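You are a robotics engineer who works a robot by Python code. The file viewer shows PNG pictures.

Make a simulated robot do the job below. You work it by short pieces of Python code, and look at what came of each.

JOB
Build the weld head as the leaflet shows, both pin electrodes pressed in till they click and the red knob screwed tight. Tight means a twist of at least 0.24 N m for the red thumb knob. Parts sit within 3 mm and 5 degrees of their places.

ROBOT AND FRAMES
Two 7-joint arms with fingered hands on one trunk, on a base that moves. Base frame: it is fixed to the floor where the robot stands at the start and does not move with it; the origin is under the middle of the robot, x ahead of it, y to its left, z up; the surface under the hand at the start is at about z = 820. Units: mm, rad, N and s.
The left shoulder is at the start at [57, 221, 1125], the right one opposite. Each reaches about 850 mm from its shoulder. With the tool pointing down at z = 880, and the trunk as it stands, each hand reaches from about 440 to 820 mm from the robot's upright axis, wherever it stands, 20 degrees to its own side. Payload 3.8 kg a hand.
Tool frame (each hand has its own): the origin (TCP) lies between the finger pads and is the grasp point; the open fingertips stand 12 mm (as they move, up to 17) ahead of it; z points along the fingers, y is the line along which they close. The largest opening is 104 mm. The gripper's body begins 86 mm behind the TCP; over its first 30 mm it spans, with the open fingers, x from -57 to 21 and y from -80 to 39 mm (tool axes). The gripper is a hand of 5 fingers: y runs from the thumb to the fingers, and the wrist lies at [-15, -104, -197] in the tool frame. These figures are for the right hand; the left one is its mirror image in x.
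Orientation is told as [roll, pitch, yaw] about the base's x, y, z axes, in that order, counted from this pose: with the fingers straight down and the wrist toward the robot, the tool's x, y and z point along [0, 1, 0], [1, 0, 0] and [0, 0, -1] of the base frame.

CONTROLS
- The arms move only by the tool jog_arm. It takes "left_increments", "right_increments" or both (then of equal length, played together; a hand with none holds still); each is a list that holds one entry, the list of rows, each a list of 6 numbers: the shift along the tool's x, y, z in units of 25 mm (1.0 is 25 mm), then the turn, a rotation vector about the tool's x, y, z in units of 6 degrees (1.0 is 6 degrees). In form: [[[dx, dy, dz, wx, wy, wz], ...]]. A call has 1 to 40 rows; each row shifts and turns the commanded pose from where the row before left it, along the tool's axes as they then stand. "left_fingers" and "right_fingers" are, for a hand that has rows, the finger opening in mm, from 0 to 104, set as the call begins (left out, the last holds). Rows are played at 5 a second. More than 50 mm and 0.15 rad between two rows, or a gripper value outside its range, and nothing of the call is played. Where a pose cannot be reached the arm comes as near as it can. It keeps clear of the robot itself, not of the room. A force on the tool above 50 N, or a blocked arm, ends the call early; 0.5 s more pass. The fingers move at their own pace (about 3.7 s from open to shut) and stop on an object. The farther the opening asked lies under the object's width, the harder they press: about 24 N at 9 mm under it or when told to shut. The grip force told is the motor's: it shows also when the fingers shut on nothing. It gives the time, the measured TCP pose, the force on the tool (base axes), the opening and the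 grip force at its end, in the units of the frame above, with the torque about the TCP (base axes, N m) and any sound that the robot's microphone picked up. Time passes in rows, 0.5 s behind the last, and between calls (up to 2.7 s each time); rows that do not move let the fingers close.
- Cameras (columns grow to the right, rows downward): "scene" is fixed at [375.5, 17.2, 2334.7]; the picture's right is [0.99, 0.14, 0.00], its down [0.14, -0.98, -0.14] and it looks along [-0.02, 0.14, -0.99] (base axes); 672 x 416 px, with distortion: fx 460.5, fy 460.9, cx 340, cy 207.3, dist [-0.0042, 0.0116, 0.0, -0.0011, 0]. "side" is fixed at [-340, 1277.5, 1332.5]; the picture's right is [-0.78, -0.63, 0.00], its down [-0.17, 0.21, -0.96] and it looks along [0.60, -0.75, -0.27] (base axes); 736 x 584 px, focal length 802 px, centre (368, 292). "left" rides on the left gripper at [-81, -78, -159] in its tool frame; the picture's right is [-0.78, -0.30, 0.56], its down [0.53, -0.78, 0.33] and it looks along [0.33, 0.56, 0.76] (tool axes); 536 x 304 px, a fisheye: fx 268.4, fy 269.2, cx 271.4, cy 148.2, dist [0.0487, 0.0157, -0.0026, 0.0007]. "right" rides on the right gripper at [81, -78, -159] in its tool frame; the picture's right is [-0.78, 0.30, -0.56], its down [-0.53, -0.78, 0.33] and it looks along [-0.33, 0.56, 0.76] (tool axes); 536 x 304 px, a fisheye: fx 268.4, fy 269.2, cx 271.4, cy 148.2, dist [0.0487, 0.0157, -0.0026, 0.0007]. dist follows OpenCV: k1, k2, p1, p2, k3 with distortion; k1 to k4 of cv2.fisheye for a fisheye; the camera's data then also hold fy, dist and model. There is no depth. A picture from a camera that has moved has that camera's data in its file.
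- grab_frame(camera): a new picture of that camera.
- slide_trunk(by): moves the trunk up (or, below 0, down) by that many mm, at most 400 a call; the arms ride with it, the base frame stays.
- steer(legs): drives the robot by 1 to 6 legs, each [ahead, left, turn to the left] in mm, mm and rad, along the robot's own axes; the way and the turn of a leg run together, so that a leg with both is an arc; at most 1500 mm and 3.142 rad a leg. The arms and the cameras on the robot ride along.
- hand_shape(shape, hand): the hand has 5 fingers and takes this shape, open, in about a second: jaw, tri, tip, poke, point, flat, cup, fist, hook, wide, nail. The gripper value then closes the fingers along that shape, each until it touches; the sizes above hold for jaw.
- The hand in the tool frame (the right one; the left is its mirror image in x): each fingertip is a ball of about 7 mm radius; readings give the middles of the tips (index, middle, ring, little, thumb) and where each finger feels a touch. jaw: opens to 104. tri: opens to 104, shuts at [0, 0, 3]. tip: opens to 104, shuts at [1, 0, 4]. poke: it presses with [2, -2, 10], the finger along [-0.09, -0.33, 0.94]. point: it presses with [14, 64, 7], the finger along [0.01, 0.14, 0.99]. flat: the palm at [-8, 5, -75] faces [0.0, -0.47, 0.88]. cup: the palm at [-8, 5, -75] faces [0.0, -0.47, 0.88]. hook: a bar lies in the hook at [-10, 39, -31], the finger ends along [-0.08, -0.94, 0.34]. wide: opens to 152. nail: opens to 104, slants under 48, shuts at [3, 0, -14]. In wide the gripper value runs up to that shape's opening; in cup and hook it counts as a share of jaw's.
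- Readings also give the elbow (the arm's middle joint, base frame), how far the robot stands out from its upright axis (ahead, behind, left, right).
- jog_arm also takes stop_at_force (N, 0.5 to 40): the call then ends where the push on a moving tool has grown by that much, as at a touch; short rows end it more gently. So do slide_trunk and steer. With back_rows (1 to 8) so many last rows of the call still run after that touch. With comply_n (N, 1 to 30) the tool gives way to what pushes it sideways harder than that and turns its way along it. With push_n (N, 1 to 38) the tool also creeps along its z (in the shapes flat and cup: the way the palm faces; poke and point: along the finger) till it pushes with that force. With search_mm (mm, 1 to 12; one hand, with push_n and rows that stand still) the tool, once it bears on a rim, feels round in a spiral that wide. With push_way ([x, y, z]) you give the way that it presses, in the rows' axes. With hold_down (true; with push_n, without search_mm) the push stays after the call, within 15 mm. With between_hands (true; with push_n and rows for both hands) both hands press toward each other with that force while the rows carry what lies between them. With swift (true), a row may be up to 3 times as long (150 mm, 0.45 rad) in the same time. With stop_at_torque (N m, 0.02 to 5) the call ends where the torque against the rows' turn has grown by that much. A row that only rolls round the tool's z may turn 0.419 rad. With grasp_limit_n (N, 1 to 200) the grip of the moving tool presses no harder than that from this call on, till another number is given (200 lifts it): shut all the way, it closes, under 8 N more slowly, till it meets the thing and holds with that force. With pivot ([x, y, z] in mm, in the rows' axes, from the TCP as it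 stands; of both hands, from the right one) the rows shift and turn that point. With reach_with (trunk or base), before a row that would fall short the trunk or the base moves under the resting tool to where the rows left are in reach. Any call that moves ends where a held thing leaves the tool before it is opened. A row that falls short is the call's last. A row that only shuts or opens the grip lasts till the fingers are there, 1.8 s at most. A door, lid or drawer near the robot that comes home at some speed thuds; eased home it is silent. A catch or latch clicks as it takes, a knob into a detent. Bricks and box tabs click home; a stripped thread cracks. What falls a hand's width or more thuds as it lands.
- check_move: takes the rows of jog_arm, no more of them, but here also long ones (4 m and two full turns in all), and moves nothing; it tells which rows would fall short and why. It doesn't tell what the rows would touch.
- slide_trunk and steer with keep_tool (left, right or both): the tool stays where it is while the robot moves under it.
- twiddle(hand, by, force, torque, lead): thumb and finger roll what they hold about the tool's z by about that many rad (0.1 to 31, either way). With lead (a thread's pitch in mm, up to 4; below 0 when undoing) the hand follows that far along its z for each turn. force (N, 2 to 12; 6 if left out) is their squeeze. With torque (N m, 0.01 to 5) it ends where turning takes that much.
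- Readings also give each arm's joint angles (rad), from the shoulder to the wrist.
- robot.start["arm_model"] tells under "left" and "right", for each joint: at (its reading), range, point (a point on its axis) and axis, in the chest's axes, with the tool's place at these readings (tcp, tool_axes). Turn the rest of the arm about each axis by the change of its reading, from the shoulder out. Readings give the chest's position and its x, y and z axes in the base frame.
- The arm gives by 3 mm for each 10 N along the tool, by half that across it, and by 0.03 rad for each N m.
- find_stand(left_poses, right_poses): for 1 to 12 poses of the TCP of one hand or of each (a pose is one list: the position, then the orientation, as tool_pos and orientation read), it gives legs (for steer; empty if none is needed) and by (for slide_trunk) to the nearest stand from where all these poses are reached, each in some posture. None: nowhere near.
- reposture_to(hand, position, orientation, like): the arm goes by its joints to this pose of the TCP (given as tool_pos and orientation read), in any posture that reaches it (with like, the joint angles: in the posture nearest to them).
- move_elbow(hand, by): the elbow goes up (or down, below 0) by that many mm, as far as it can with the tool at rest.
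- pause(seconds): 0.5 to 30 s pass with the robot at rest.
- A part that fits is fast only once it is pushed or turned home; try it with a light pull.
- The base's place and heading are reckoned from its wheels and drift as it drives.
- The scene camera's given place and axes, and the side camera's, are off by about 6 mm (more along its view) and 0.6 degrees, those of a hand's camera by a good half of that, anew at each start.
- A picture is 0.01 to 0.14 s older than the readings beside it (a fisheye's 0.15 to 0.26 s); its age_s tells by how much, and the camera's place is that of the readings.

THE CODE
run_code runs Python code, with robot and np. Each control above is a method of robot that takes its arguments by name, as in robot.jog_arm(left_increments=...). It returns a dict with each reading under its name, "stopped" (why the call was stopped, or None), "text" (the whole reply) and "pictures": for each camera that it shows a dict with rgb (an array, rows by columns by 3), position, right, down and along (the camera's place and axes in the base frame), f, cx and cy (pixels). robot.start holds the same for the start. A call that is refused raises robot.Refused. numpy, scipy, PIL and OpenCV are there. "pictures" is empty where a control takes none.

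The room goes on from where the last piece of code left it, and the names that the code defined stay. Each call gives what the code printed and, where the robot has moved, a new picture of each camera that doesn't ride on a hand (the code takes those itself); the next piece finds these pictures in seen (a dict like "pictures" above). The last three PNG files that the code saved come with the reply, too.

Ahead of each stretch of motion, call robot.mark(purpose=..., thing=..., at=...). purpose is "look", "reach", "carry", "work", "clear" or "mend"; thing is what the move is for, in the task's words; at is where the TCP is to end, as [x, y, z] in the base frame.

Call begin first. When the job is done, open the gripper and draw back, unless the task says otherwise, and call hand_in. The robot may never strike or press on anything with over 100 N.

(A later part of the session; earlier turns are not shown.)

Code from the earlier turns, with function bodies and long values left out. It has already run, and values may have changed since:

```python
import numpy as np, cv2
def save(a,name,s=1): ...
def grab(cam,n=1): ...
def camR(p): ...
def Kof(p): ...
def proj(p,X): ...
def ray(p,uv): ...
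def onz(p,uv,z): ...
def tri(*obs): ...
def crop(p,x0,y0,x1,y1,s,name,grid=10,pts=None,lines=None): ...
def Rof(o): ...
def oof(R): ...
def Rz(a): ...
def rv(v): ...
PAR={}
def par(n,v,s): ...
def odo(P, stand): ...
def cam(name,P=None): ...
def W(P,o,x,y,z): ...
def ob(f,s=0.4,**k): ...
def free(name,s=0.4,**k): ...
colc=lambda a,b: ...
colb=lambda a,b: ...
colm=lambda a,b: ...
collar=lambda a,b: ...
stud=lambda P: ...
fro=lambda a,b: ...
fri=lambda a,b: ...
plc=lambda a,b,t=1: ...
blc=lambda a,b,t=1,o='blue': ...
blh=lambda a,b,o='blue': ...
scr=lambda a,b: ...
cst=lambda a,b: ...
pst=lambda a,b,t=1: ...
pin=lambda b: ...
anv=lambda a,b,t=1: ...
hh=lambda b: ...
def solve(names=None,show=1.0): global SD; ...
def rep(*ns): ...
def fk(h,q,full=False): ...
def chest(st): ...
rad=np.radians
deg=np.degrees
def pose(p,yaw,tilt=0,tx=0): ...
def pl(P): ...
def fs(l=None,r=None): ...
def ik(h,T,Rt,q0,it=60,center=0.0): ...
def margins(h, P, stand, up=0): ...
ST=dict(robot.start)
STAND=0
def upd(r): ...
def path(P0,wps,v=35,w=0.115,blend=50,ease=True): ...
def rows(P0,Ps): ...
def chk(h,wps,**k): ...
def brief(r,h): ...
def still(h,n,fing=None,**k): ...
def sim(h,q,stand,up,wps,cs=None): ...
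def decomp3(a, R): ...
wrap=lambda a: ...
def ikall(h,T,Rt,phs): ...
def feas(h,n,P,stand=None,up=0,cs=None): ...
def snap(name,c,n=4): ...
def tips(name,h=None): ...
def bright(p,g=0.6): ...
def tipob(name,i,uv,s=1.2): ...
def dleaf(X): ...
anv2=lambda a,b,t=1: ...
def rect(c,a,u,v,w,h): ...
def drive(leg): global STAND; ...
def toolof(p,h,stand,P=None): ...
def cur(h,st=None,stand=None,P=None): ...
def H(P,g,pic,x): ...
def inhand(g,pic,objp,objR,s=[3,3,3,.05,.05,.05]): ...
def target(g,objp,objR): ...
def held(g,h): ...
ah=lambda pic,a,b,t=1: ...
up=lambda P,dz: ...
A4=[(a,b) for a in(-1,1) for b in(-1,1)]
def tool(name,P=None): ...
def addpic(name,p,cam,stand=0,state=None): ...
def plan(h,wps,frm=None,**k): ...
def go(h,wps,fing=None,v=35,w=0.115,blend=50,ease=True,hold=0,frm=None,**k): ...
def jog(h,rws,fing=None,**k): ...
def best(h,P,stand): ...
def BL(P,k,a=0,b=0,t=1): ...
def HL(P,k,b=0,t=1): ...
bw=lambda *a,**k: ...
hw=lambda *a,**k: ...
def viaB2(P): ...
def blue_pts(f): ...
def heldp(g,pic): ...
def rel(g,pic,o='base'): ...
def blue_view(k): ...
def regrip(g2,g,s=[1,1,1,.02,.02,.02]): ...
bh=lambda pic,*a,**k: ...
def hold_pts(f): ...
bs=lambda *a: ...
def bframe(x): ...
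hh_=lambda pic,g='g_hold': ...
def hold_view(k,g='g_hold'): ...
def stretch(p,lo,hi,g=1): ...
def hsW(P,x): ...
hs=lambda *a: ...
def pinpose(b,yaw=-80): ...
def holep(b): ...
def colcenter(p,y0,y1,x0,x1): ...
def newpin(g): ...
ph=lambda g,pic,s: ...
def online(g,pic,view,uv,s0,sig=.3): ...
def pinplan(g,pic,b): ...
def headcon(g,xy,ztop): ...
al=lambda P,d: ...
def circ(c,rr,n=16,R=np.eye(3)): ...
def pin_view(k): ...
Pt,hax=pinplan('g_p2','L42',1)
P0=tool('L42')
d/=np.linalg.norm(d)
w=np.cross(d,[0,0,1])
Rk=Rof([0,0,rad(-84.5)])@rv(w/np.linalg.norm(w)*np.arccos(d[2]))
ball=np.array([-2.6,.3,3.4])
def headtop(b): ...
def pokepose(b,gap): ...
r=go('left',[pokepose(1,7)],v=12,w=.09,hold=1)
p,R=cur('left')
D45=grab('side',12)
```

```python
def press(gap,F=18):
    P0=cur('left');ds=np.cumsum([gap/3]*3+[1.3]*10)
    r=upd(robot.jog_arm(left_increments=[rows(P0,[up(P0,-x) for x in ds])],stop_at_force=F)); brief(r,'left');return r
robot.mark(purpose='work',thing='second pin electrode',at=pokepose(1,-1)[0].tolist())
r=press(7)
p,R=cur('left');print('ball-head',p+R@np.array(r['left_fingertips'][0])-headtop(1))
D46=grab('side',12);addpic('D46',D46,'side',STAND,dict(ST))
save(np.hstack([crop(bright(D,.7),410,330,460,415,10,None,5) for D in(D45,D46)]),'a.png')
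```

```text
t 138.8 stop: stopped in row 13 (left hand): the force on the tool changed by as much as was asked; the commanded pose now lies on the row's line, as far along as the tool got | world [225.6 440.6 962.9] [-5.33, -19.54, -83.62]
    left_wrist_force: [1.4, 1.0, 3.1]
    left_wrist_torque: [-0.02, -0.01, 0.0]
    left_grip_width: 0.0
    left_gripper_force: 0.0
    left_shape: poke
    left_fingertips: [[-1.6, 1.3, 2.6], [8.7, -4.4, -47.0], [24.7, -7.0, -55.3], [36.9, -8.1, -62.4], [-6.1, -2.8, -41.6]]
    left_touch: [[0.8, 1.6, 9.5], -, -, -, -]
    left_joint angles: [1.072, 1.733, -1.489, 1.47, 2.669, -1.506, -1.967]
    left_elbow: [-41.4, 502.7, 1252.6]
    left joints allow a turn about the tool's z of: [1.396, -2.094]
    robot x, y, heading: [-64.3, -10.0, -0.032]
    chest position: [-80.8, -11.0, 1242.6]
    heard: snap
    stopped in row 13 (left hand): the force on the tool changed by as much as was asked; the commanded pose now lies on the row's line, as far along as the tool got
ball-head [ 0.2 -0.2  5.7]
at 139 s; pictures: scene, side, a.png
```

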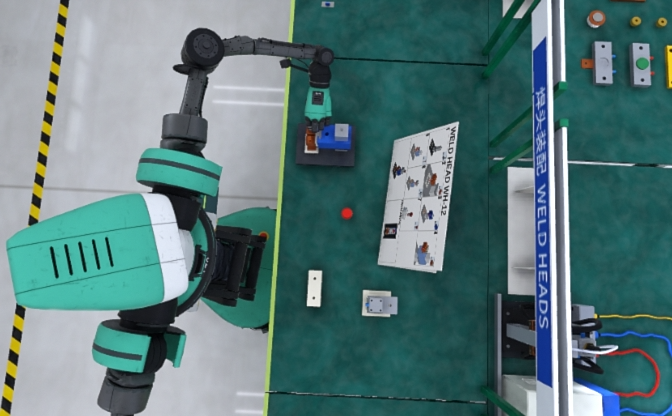

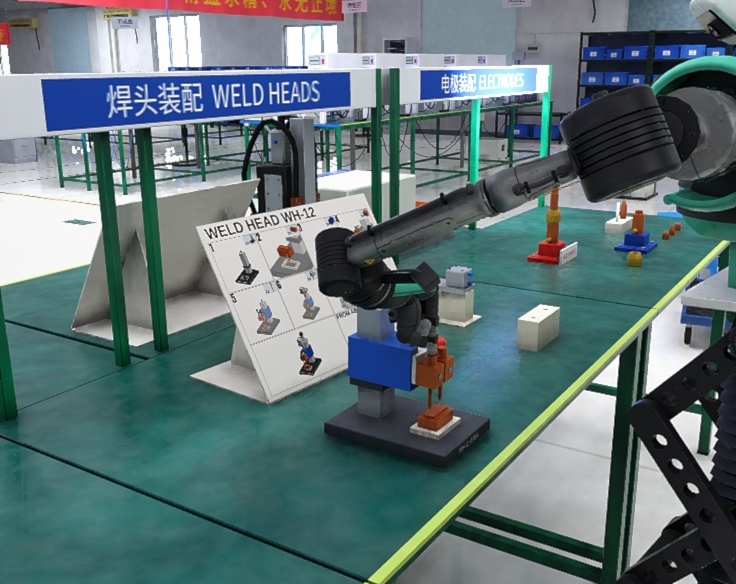

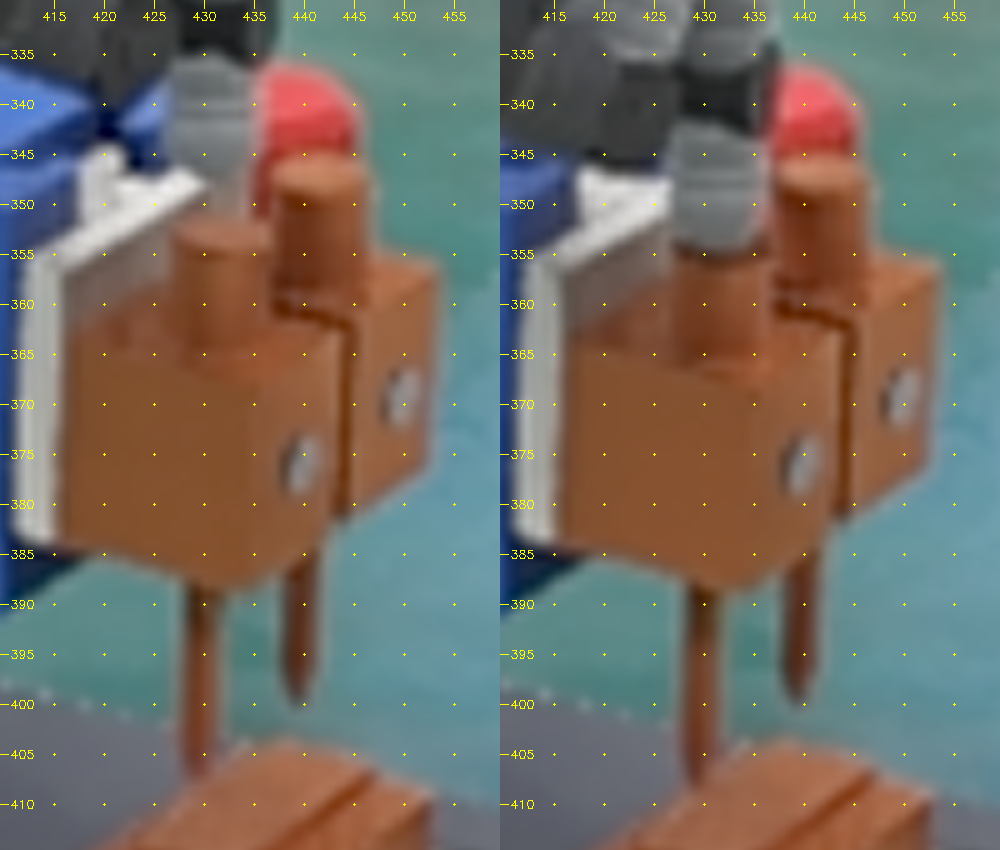

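```python
p,R=cur('left');dv=holep(-1)-holep(1)
robot.mark(purpose='reach',thing='first pin electrode',at=(p+dv+[0,0,7]).tolist())
r=go('left',[(p+[0,0,11],R),(p+dv+[-.7,0,11],R),(p+dv+[-.7,0,8],R)],v=10,blend=4)
p,R=cur('left');e=p+R@np.array(r['left_fingertips'][0])-headtop(-1);print('ball-head',e)
if np.hypot(e[0],e[1])<2.5:
    robot.mark(purpose='work',thing='first pin electrode',at=pokepose(-1,-1)[0].tolist())
    r=press(e[2]-7.5)
    p,R=cur('left');print('ball-head',p+R@np.array(r['left_fingertips'][0])-headtop(-1))
D47=grab('side',12);addpic('D47',D47,'side',STAND,dict(ST))
save(np.hstack([crop(bright(D,.7),410,330,460,415,10,None,5) for D in(D45,D46,D47)]),'a.png')
```

```text
t 140.4 stop: None | world [228.  411.1 969.7] [-5.43, -19.48, -83.66]
    left_wrist_force: [0.4, 0.8, 0.3]
    left_wrist_torque: [-0.01, -0.03, -0.01]
    left_grip_width: 0.0
    left_gripper_force: 0.1
    left_shape: poke
    left_fingertips: [[-1.6, 1.3, 2.6], [8.7, -4.4, -47.0], [24.7, -7.0, -55.3], [36.9, -8.1, -62.4], [-6.1, -2.8, -41.6]]
    left_joint angles: [1.073, 1.766, -1.47, 1.593, 2.663, -1.435, -1.908]
    left_elbow: [-45.5, 503.4, 1255.8]
    left joints allow a turn about the tool's z of: [1.571, -2.094]
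    robot x, y, heading: [-64.3, -10.0, -0.032]
    chest position: [-79.9, -11.0, 1241.8]
ball-head [-0.1 -0.6 12.6]
t 143.5 stop: stopped in row 13 (left hand): the force on the tool changed by as much as was asked; the commanded pose now lies on the row's line, as far along as the tool got | world [229.8 411.2 961.3] [-5.36, -19.59, -83.61]
    left_wrist_force: [0.3, -0.5, 3.2]
    left_wrist_torque: [0.01, 0.03, -0.01]
    left_grip_width: 0.0
    left_gripper_force: 0.1
    left_shape: poke
    left_fingertips: [[-2.8, -0.6, 2.1], [8.7, -4.4, -47.0], [24.7, -7.0, -55.3], [36.9, -8.1, -62.4], [-6.5, -3.8, -41.2]]
    left_touch: [[0.3, -0.8, 7.8], -, -, -, -]
    left_joint angles: [1.063, 1.749, -1.477, 1.576, 2.669, -1.428, -1.923]
    left_elbow: [-43.8, 500.8, 1257.1]
    left joints allow a turn about the tool's z of: [1.571, -2.094]
    robot x, y, heading: [-64.3, -10.0, -0.032]
    chest position: [-79.7, -10.9, 1241.7]
    heard: snap
    stopped in row 13 (left hand): the force on the tool changed by as much as was asked; the commanded pose now lies on the row's line, as far along as the tool got
ball-head [0.4 1.3 4. ]
at 143 s; pictures: scene, side, a.png
```

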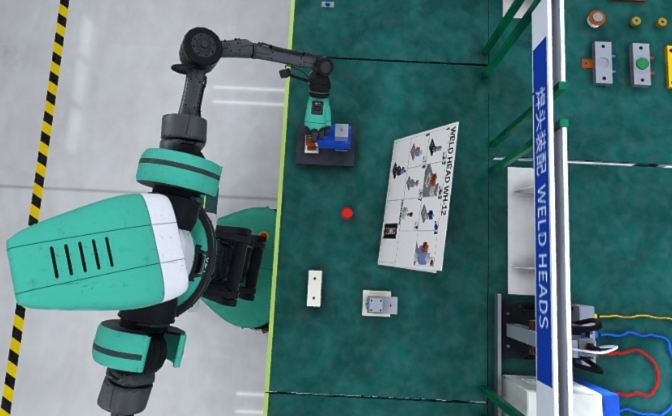

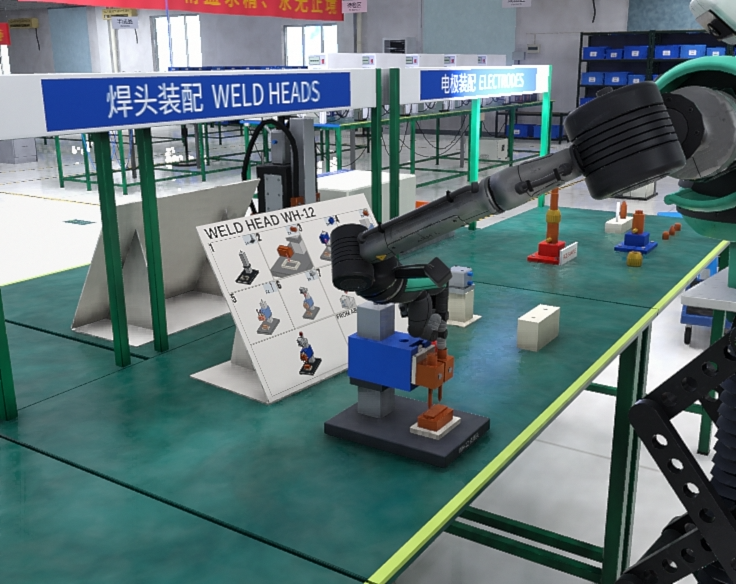

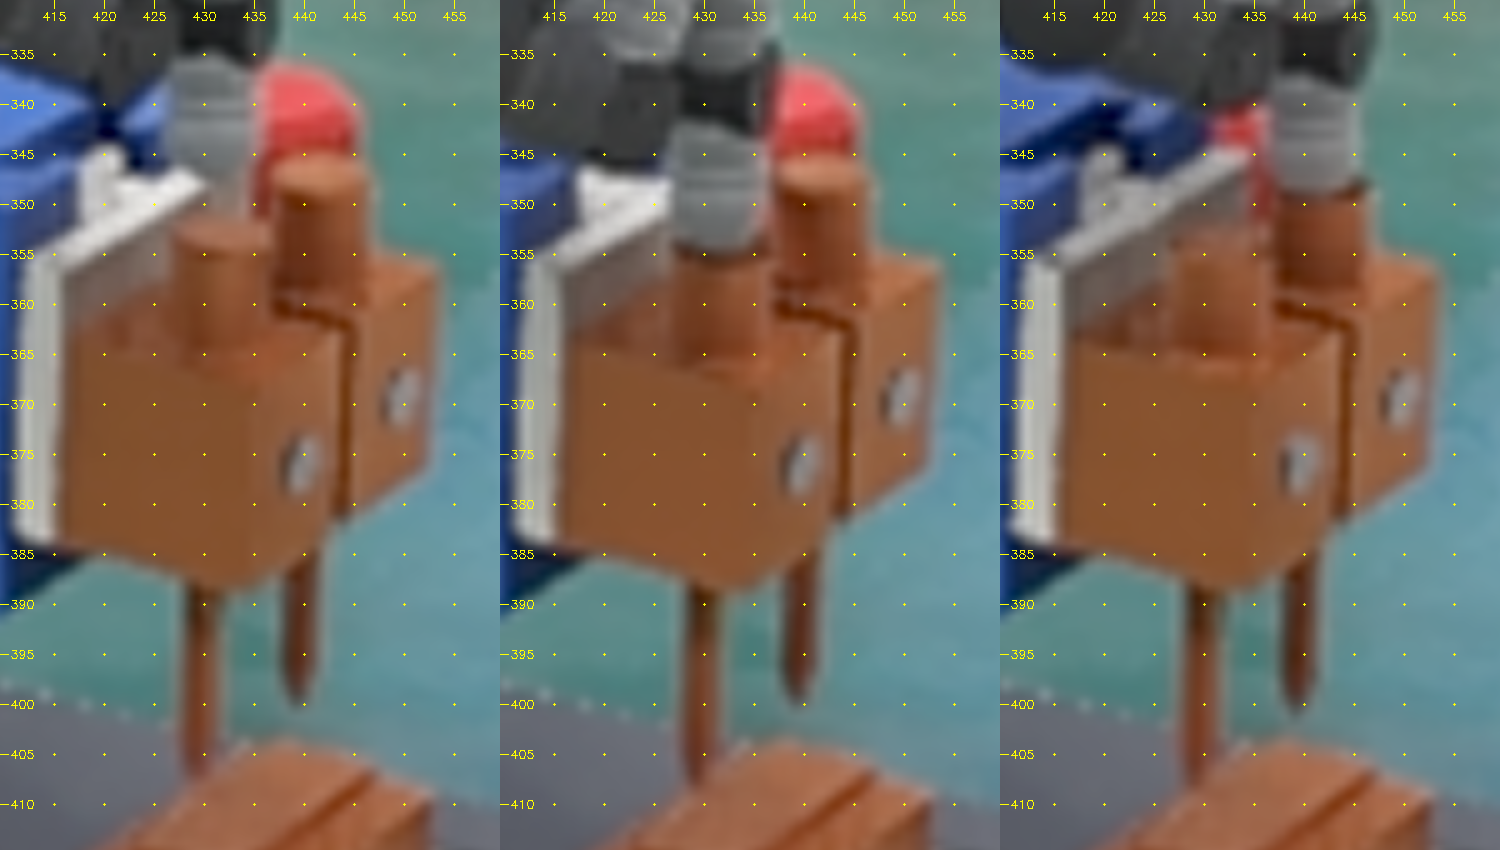

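```python
Pc=pose(W(PAR,'cyl',6,0,101),deg(PAR['cyl'][2])-90);print(Pc[0])
p,R=cur('left')
wl=[(p+[-3,0,40],R),(np.array([235,300,1030.]),Rof([0,rad(-10),rad(-84.5)])),(Pc[0]+[-40,35,85],Pc[1]),up(Pc,60)]
chk('left',wl+[Pc,up(Pc,80),pose([330,200,1110],-84.5),pose([284,430,1125],-84.5),pose([284,430,1040],-84.5)],v=45,blend=30)
robot.mark(purpose='reach',thing='air cylinder with top plate',at=Pc[0].tolist())
r=go('left',wl,v=36,blend=30)
r=upd(robot.hand_shape(shape='tri',hand='left')); brief(r,'left')
L48=snap('L48','left',8);D48=grab('side',12);addpic('D48',D48,'side',STAND,dict(ST))
X=[f(a,b)(PAR) for f in(scr,cst) for a,b in A4]+[W(PAR,'cyl',PAR['cyld'][i],b*PAR['cyld'][5],PAR['cyld'][3]) for i in(4,6) for b in(-1,1)]
crop(bright(L48,.8),230,150,370,290,8,'a.png',10,proj(cam('L48'),X))
crop(bright(D48,.7),395,330,465,415,10,'b.png',5,proj(cam('D48'),hold_pts(hs)))
```

```text
[505.8 -63.6 920.6]
34 rows: every row is in reach
left fingertips at the last pose, as now bent (base frame): [[280.0, 431.0, 1039.0], [292.0, 435.0, 1088.0], [308.0, 439.0, 1096.0], [319.0, 442.0, 1103.0], [277.0, 433.0, 1082.0]]
t 147.9 stop: None | world [505.  -64.5 975.5] [-0.13, 0.39, -84.54]
    left_wrist_force: [-0.7, -0.6, 0.5]
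    left_wrist_torque: [0.03, 0.0, 0.06]
    left_grip_width: 0.0
    left_gripper_force: 0.1
    left_shape: poke
    left_fingertips: [[-2.8, 0.5, 3.0], [8.7, -4.4, -47.0], [24.7, -7.0, -55.3], [36.9, -8.1, -62.4], [-6.6, -3.3, -40.2]]
    left_joint angles: [1.36, 0.239, -1.283, 0.986, 1.689, -1.148, -0.827]
    left_elbow: [250.8, 242.2, 1172.7]
    left joints allow a turn about the tool's z of: [0.349, -2.618]
    robot x, y, heading: [-64.4, -10.0, -0.032]
    chest position: [-79.2, -11.7, 1242.1]
t 148.8 stop: None | world [505.1 -64.3 975.2] [-0.05, 0.37, -84.5]
    left_wrist_force: [0.4, 0.0, 0.4]
    left_wrist_torque: [-0.01, 0.0, 0.03]
    left_grip_width: 93.7
    left_gripper_force: 0.1
    left_shape: tri
    left_fingertips: [[-5.9, 52.6, 4.9], [8.5, 51.6, 5.7], [24.7, -7.0, -55.3], [36.9, -8.1, -62.4], [0.3, -56.4, 2.0]]
    left_joint angles: [1.36, 0.241, -1.283, 0.988, 1.688, -1.147, -0.827]
    left_elbow: [250.8, 242.2, 1172.7]
    robot x, y, heading: [-64.3, -10.0, -0.032]
    chest position: [-79.2, -11.6, 1242.0]
at 149 s; pictures: scene, side, a.png, b.png
```

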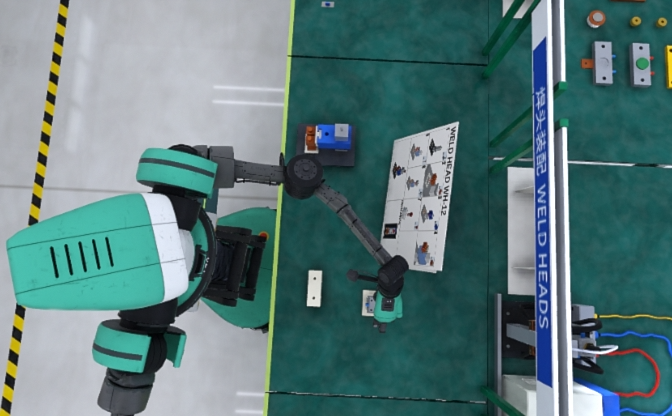

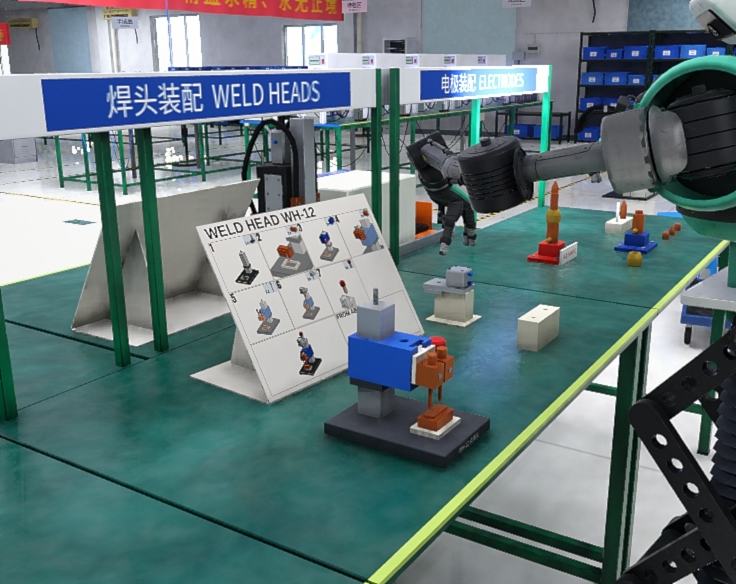

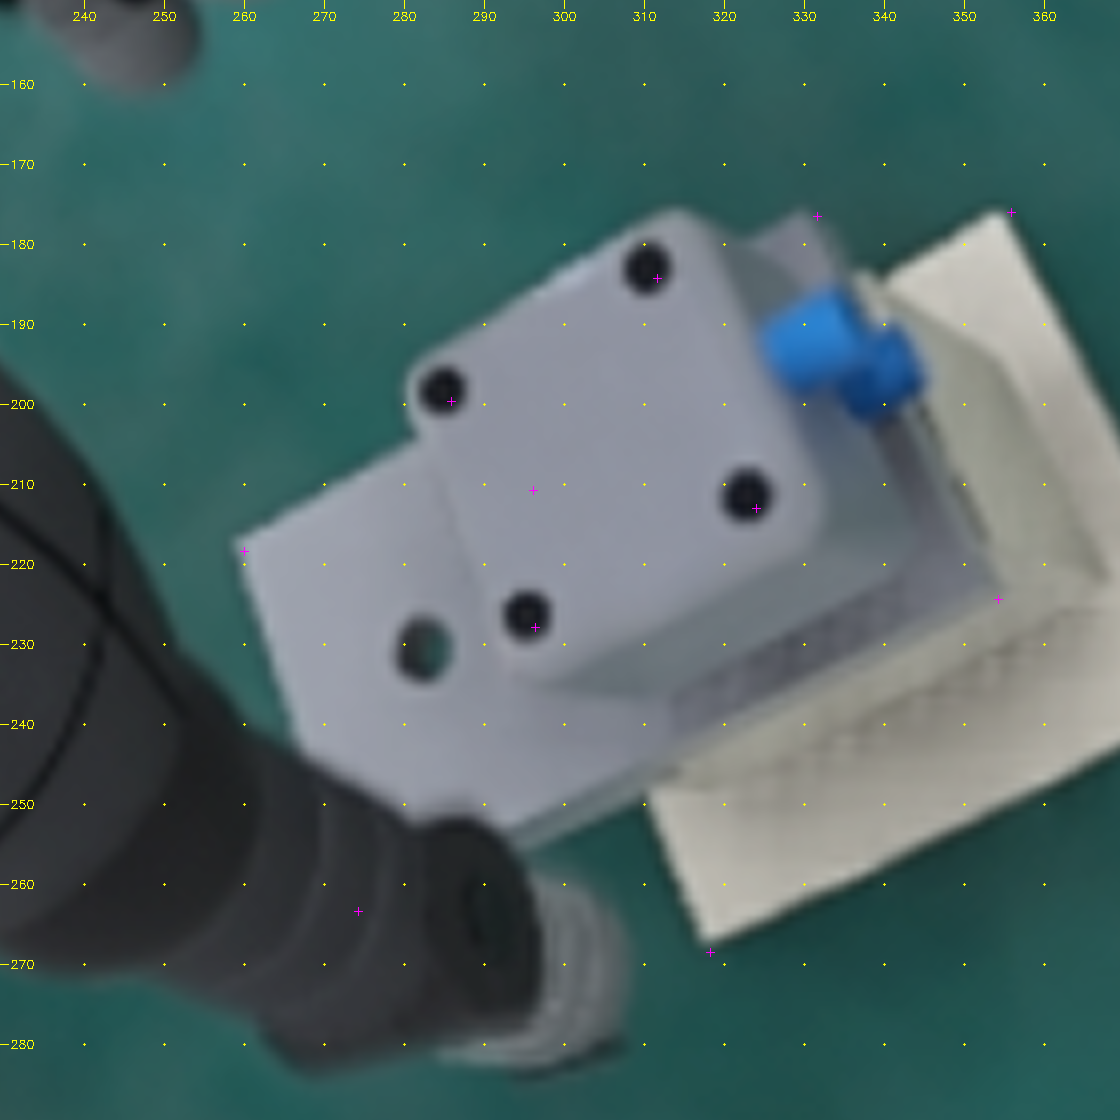

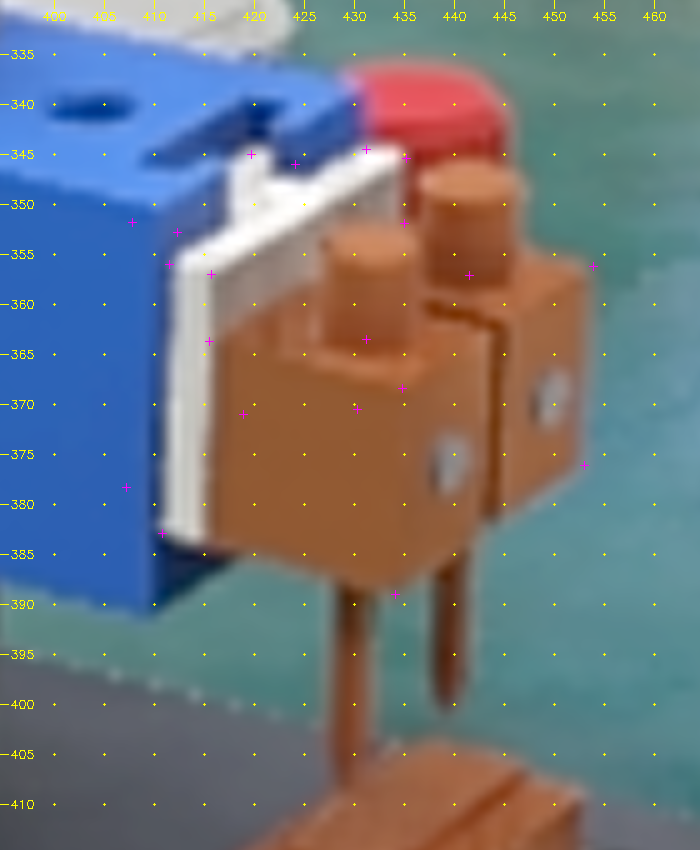

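```python
par('cyle',[62,54,20,5],[6,6,8,15])
def CY(P,k,a=0,b=0):
    d=P['cyld'];e=P['cyle']
    return {'s':[a*d[0],b*d[0],d[1]],'hole':[d[2],0,d[3]],'pt':[d[4 if a>0 else 6],b*d[5],d[3]],'pb':[d[4 if a>0 else 6],b*d[5],e[0]],'lip':[d[4] if a>0 else e[2],b*d[5],e[1]],'rod':[0,0,e[3]]}[k]
cw=lambda *a:(lambda P:W(P,'cyl',*CY(P,*a)))
ob(scr(-1,-1),.25,L48=(310.4,183));ob(scr(1,-1),.25,L48=(284.7,198.2));ob(scr(-1,1),.25,L48=(322.8,211.3));ob(scr(1,1),.25,L48=(295.3,226.4));ob(cw('hole'),.3,L48=(282.5,230.7));ob(cw('pt',1,-1),L48=(258.7,217.2));ob(cw('pt',-1,-1),L48=(330,175.3));ob(cst(-1,-1),L48=(354.6,175.4));ob(cst(1,1),L48=(317.7,267.7))
solve(show=1.8);rep('n_L48','cyl','cyld','odo2')
Pc=pose(W(PAR,'cyl',5,0,101),deg(PAR['cyl'][2])-90);print(Pc[0])
r=go('left',[up(Pc,25),Pc],frm=tool('L48'),fing=58,v=13,blend=10,hold=2)
L49=snap('L49','left',8)
cyl_pts=lambda f:[f(k,a,b)(PAR) for k in('s','pt') for a,b in A4]+[f('hole')(PAR)]
crop(bright(L49,.8),215,135,335,265,8,'a.png',10,proj(cam('L49'),cyl_pts(cw)+list(tips('L49'))))
```

```text
chi2 552.0 n 1186
n_L48 [ 0.555  0.707 -0.255 -0.001  0.002  0.   ] +- [0.469 0.491 0.619 0.002 0.002 0.002]
cyl [499.826 -64.417   0.097] +- [0.852 0.762 0.004]
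cyld [ 13.981 110.16   46.077  73.861  68.516  26.402 -24.097] +- [0.08  0.464 0.366 0.51  0.396 0.242 0.446]
odo2 [-3.652  0.271 -0.005] +- [0.833 0.974 0.002]
[504.8 -63.9 920.7]
t 150.8 stop: None | world [505.  -64.  923.7] [-0.14, -0.06, -84.64]
    left_wrist_force: [-1.2, -0.2, 0.9]
    left_mean force: [-0.01, -0.45, -0.42]
    left_wrist_torque: [0.01, 0.03, 0.03]
    left_grip_width: 57.9
    left_gripper_force: 0.1
    left_shape: tri
    left_fingertips: [[-9.5, 35.9, 4.8], [8.9, 36.0, 3.7], [24.6, -7.1, -55.9], [36.9, -8.1, -62.4], [0.7, -36.8, 3.0]]
    left_joint angles: [1.293, 0.211, -1.314, 0.913, 1.702, -1.072, -0.911]
    left_elbow: [244.2, 233.7, 1149.3]
    left joints allow a turn about the tool's z of: [0.349, -2.618]
    robot x, y, heading: [-64.3, -10.0, -0.032]
    chest position: [-80.8, -10.2, 1241.4]
at 151 s; pictures: scene, side, a.png
```

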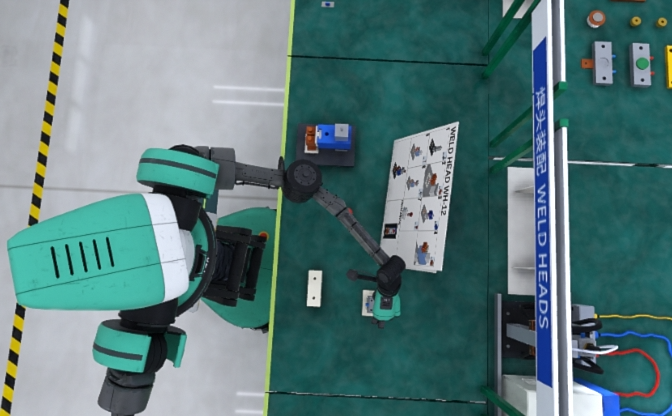

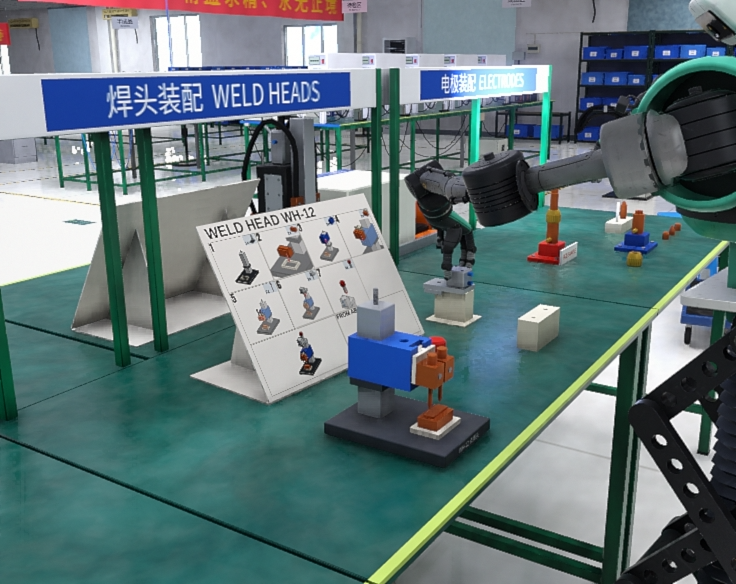

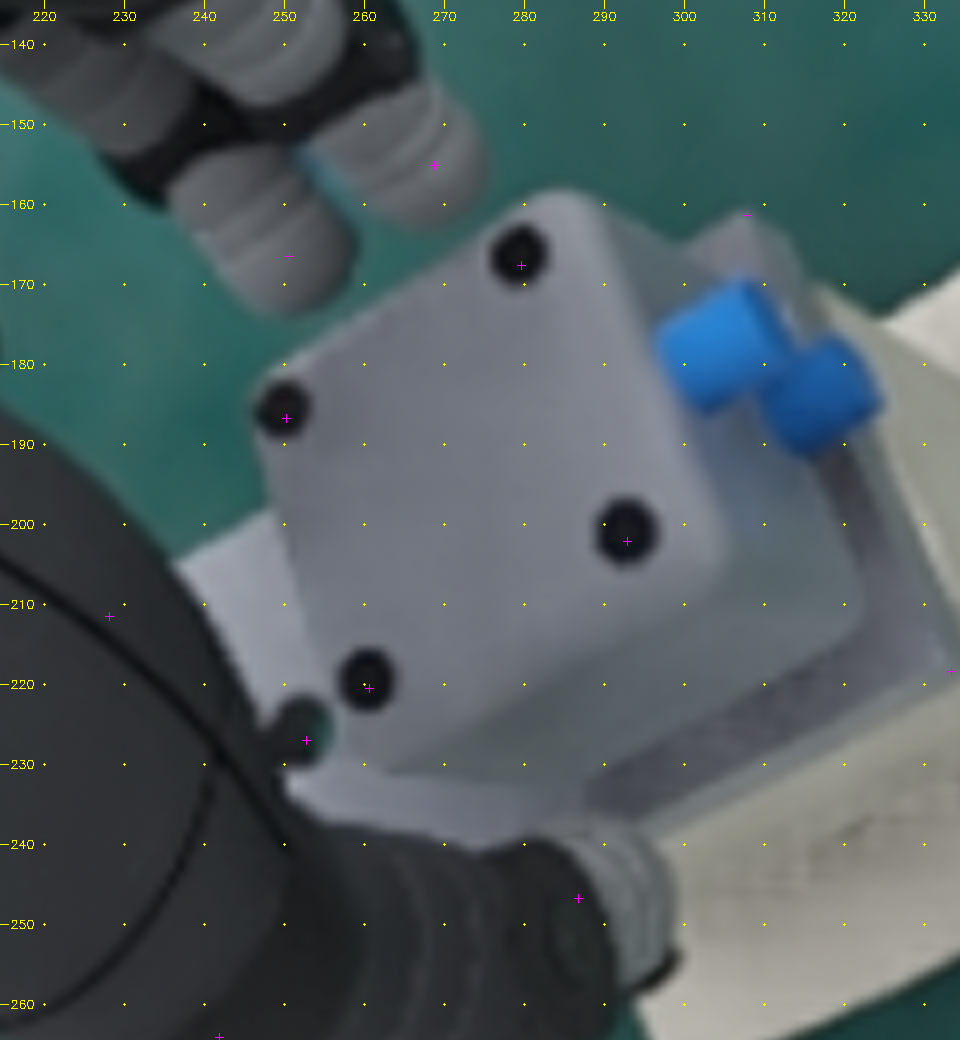

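```python
import inspect
ob(scr(-1,-1),0.5,L49=(279.3,166.5)); ob(scr(1,-1),0.5,L49=(249.8,185.5)); ob(scr(-1,1),0.5,L49=(292.8,201)); ob(scr(1,1),0.5,L49=(260.3,219.4))
solve(['cyl','n_L49','n_L48'],show=1.2)
print(PAR['cyl'],PAR['n_L49'])
print(tool('L49')); print(tips('L49'))
p=cam('L49')
pts=cyl_pts(cw)
print(type(pts))
try:
    crop(p,160,100,400,304,4,'a.png',grid=20,pts=[proj(p,x) for x in pts])
except Exception as e:
    print(e); print(pts)
```

```text
chi2 470.9 n 1194
  res D0 [380.5 418. ] [-0.3  1.2]
  res D0 [324. 433.] [0.3 1.4]
  res D0 [444.8 468. ] [-0.2  1.6]
  res R1 [275.2 144. ] [-0.8 -1.1]
  res R1 [246.5 252.5] [0.2 1.6]
  res R8 [261. 253.] [1.3 0.4]
  res L12 [376.5  40. ] [1.4 0.1]
  res L12 [244.3 154.5] [1.1 0.5]
  res L17 [335.3 270.3] [-0.7  1.2]
[499.8 -64.4   0.1] [ 0.2  0.6  0.  -0.   0.  -0. ]
(array([505.2, -63.3, 923.4]), array([[ 1. ,  0.1, -0. ],
       [ 0.1, -1. , -0. ],
       [-0. ,  0. , -1. ]]))
[[499.1 -99.9 918.6]
 [517.4 -98.3 919.6]
 [529.2 -53.9 979.2]
 [541.3 -51.7 985.7]
 [502.4 -26.6 920.4]]
<class 'list'>
not enough values to unpack (expected 2, got 1)
[array([487.3, -79.7, 929.8]), array([484.6, -51.9, 929.8]), array([515.1, -77. , 929.8]), array([512.4, -49.2, 929.8]), array([478.4, -93. , 893.5]), array([473.3, -40.5, 893.5]), array([570.6, -84.1, 893.5]), array([565.5, -31.5, 893.5]), array([545.7, -60. , 893.5])]
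at 151 s; pictures: none, as the robot has not moved
```

```python
print(proj(p,pts[0]))
crop(p,160,100,400,304,4,'a.png',grid=20,pts=proj(p,np.array(pts)))
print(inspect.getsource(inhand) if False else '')
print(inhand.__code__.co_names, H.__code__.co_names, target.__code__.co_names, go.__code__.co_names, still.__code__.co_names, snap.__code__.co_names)
```

```text
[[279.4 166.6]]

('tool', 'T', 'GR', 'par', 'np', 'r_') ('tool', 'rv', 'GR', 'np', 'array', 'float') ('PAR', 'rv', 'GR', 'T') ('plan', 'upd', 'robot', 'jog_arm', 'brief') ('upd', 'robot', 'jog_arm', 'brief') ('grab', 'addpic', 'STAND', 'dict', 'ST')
at 151 s; pictures: a.png
```

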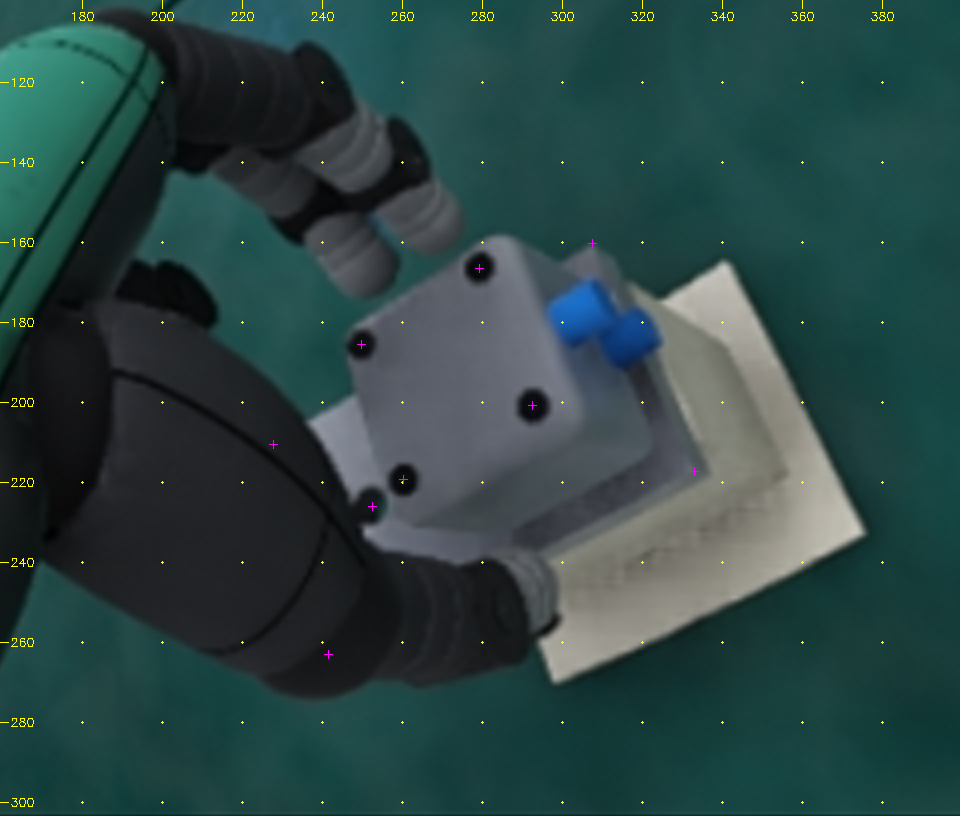

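```python
robot.mark(purpose="reach", thing="air cylinder with top plate", at=[505,-64,921])
r=jog('left',[[0,0,1.5],[0,0,1.5]]+[[0,0,0]]*7,fing=24,grasp_limit_n=200)
print(r['text'][:1500])
snap('L50','left',4)
p=cam('L50'); print(tool('L50')); print(tips('L50'))
crop(p,160,100,400,304,4,'a.png',grid=20,pts=proj(p,np.array(cyl_pts(cw))))
```

```text
t 152.7 stop: None | world [504.3 -63.7 920.6] [-0.14, -0.16, -84.55]
    left_wrist_force: [-0.1, 0.1, 0.2]
    left_mean force: [-0.4, -0.33, -0.06]
    left_wrist_torque: [-0.05, 0.03, -0.03]
    left_grip_width: 33.1
    left_gripper_force: 24.1
    left_shape: tri
    left_fingertips: [[-9.3, 25.4, 4.7], [9.4, 24.7, 3.6], [24.7, -5.4, -63.9], [35.4, -6.9, -69.0], [0.2, -25.3, 2.0]]
    left_touch: [[-8.5, 21.8, 3.9], [9.5, 20.8, 4.6], -, -, [-0.2, -21.1, 3.3]]
    left_joint angles: [1.288, 0.208, -1.314, 0.908, 1.702, -1.068, -0.916]
    left_elbow: [243.0, 234.1, 1147.5]
    left joints allow a turn about the tool's z of: [0.349, -2.618]
    robot x, y, heading: [-64.3, -10.0, -0.032]
    chest position: [-80.9, -10.3, 1241.4]
time_s: 152.7
left_tool_pos: [508.0, -62.3, 921.0]
left_orientation: [-0.001, -0.001, -1.472]
left_wrist_force: [-0.1, 0.1, 0.2]
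left_mean force: [-0.4, -0.33, -0.06]
left_wrist_torque: [-0.05, 0.03, -0.03]
left_grip_width: 33.1
left_gripper_force: 24.1
left_shape: tri
left_fingertips: [[-9.3, 25.4, 4.7], [9.4, 24.7, 3.6], [24.7, -5.4, -63.9], [35.4, -6.9, -69.0], [0.2, -25.3, 2.0]]
left_touch: [[-8.5, 21.8, 3.9], [9.5, 20.8, 4.6], -, -, [-0.2, -21.1, 3.3]]
left_joint angles: [1.288, 0.208, -1.314, 0.908, 1.702, -1.068, -0.916]
left_elbow: [243.0, 234.1, 1147.5]
right_tool_pos: [366.1, -468.1, 1073.8]
right_orientation: [0.005, 0.001, -0.3]
right_wrist_force: [0.3, 0.2, -1.2]
right_mean force: [-0.16, -0.04, 0.09]
right_wrist_torque: [0.01, 0.08, -0.02]
right_grip_width: 63.9
right_gripper_force: 0.0
right_shape: tri
right_fingertips: [[8.9, 39.0, 3.3], [-7.9, 39.0, 3.6], [-25.6, -7.2, -55.9], [-35.6, -8.3, -61.7], [-0.2, -40.6, 2.8]]
right_joint angles: [2.098, 1.688, -1.916, 2.021, -1.944, 1.175, -2.475]
right_elbow: [-58.2, -527.5, 1230.3]
left joints allow a turn about the tool's z of: [0.349, -2.618]
trunk travel left (down, up): [-313.0, 143.0]
robot x, y, heading: [-64.3, -10.0, -0.032]
stands out: [641.0, 372.0, 341.0, 577.0]
chest position: [-80.9, -10.3, 1241.4]
chest axes: [[0.9979, -0.0312, -0.0561], [0.0313, 0.9995, 0.0002], [0.056, -0.0019, 0.9984]]
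(array([504.3, -63.7, 920.6]), array([[ 1. ,  0.1, -0. ],
       [ 0.1, -1. , -0. ],
       [-0. ,  0. , -1. ]]))
[[497.5 -89.8 916. ]
 [516.  -87.4 917. ]
 [528.6 -55.8 984.4]
 [539.1 -53.2 989.5]
 [502.1 -38.5 918.5]]
at 153 s; pictures: scene, side, a.png
```

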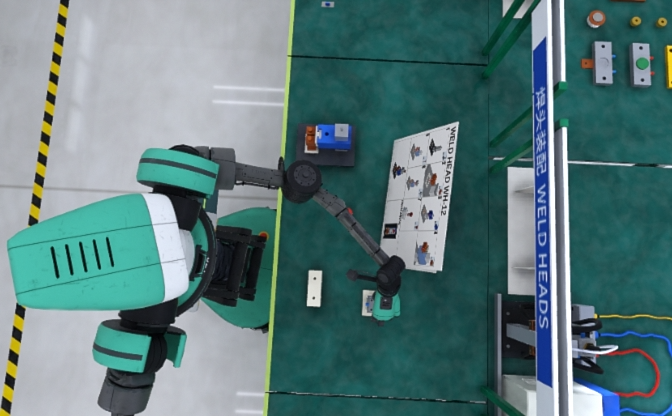

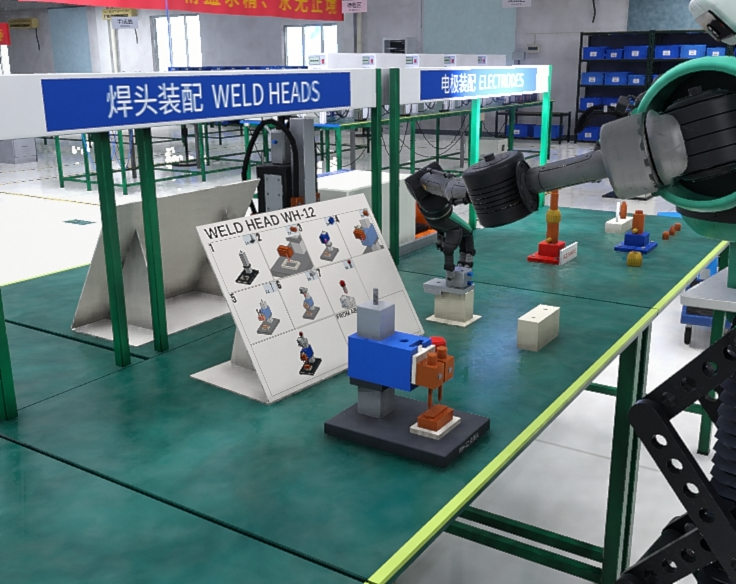

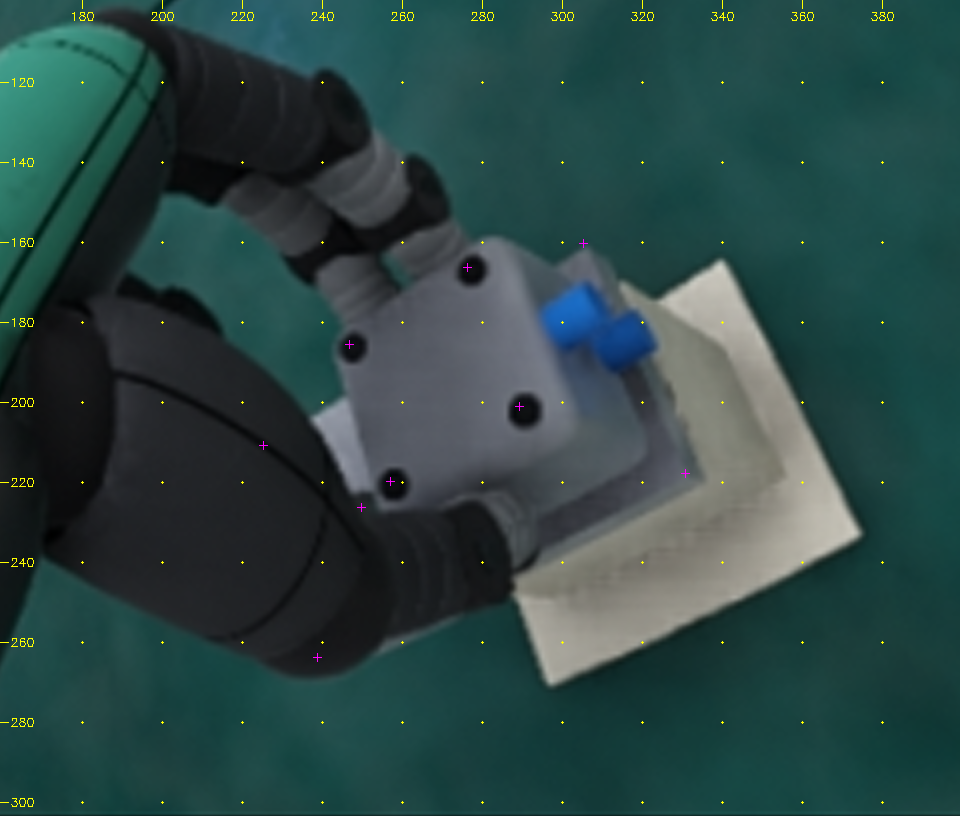

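```python
inhand('g_cyl','L50',W(PAR,'cyl',0,0,0),Rz(PAR['cyl'][2]))
print(PAR['g_cyl'])
zc=PAR['col'][1]-62.0
Pt=target('g_cyl',W(PAR,'base',-46.1,0,zc),Rz(PAR['base'][2]))
print(Pt[0],np.degrees(oof(Pt[1])))
robot.mark(purpose="carry", thing="air cylinder with top plate", at=[float(round(x)) for x in Pt[0]])
r=jog('left',[[0,0,-d] for d in (2,4,7,10,12,13,13,13,11)]+[[0,0,0]])
snap('L51','left',4); addpic('D51',grab('side',6),'side',STAND,dict(ST))
p=cam('L51'); print(tool('L51'))
def ch(pic): return lambda *a: H(PAR,'g_cyl',pic,CY(PAR,*a))
crop(p,160,100,400,304,4,'a.png',grid=20,pts=proj(p,np.array(cyl_pts(ch('L51')))))
d=cam('D51')
crop(d,400,190,520,340,7,'b.png',grid=10,pts=proj(d,np.array(cyl_pts(ch('L51')))))
```

```text
[ -4.3   0.1 100.9   0.    0.    0. ]
[ 282.5  429.9 1042.5] [ -0.1  -0.2 -84.6]
t 155.2 stop: None | world [ 505.7  -65.5 1006.6] [-0.14, -0.12, -84.49]
    left_wrist_force: [0.2, -0.4, -3.1]
    left_wrist_torque: [0.0, 0.03, 0.0]
    left_grip_width: 33.3
    left_gripper_force: 24.2
    left_shape: tri
    left_fingertips: [[-9.3, 25.4, 4.7], [7.6, 25.3, 3.5], [25.0, -4.5, -64.8], [37.2, -4.4, -70.4], [0.2, -25.3, 2.0]]
    left_touch: [[-8.7, 21.4, 3.9], [7.7, 20.9, 3.6], -, -, [0.2, -20.8, 3.4]]
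    left_joint angles: [1.414, 0.248, -1.286, 1.002, 1.723, -1.175, -0.799]
    left_elbow: [249.8, 244.1, 1186.1]
    left joints allow a turn about the tool's z of: [0.349, -2.618]
    robot x, y, heading: [-64.3, -10.0, -0.032]
    chest position: [-80.6, -10.3, 1241.7]
(array([ 505.7,  -65.5, 1006.6]), array([[ 1. ,  0.1, -0. ],
       [ 0.1, -1. , -0. ],
       [-0. ,  0. , -1. ]]))
Traceback (most recent call last):
  File "code91", line 11, in <module>
    crop(p,160,100,400,304,4,'a.png',grid=20,pts=proj(p,np.array(cyl_pts(ch('L51')))))
                                                                 ~~~~~~~^^^^^^^^^^^
  File "code85", line 12, in <lambda>
    cyl_pts=lambda f:[f(k,a,b)(PAR) for k in('s','pt') for a,b in A4]+[f('hole')(PAR)]
                      ~~~~~~~~^^^^^
TypeError: 'numpy.ndarray' object is not callable
at 155 s; pictures: scene, side
```

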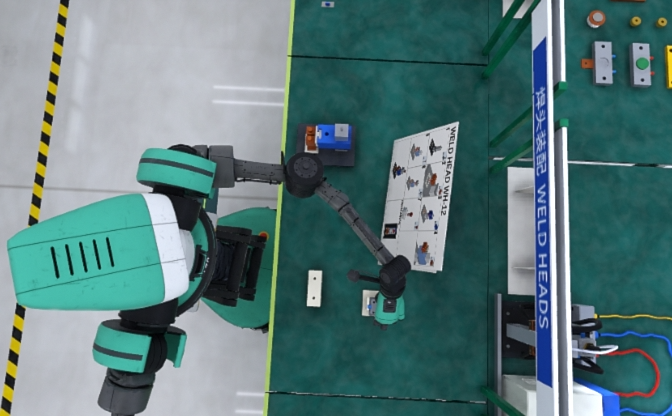

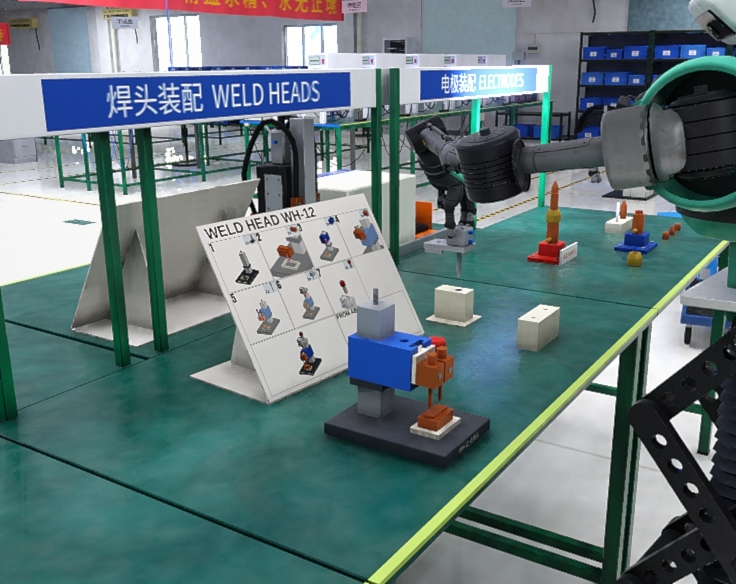

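```python
def ch(pic,g='g_cyl'): return lambda *a: (lambda P: H(P,g,pic,CY(P,*a)))
crop(p,160,100,400,304,4,'a.png',grid=20,pts=proj(p,np.array(cyl_pts(ch('L51')))))
d=cam('D51')
crop(d,400,190,520,340,7,'b.png',grid=10,pts=proj(d,np.array(cyl_pts(ch('L51'))+[ch('L51')('rod')(PAR)])))
print(CY(PAR,'rod'),CY(PAR,'rod',1,1),CY(PAR,'lip',1,1),CY(PAR,'lip',-1,1),CY(PAR,'pb',1,1))
```

```text
[0, 0, np.float64(5.0)] [0, 0, np.float64(5.0)] [np.float64(68.51599779517495), np.float64(26.40225753530848), np.float64(54.0)] [np.float64(20.0), np.float64(26.40225753530848), np.float64(54.0)] [np.float64(68.51599779517495), np.float64(26.40225753530848), np.float64(62.0)]
at 155 s; pictures: a.png, b.png
```

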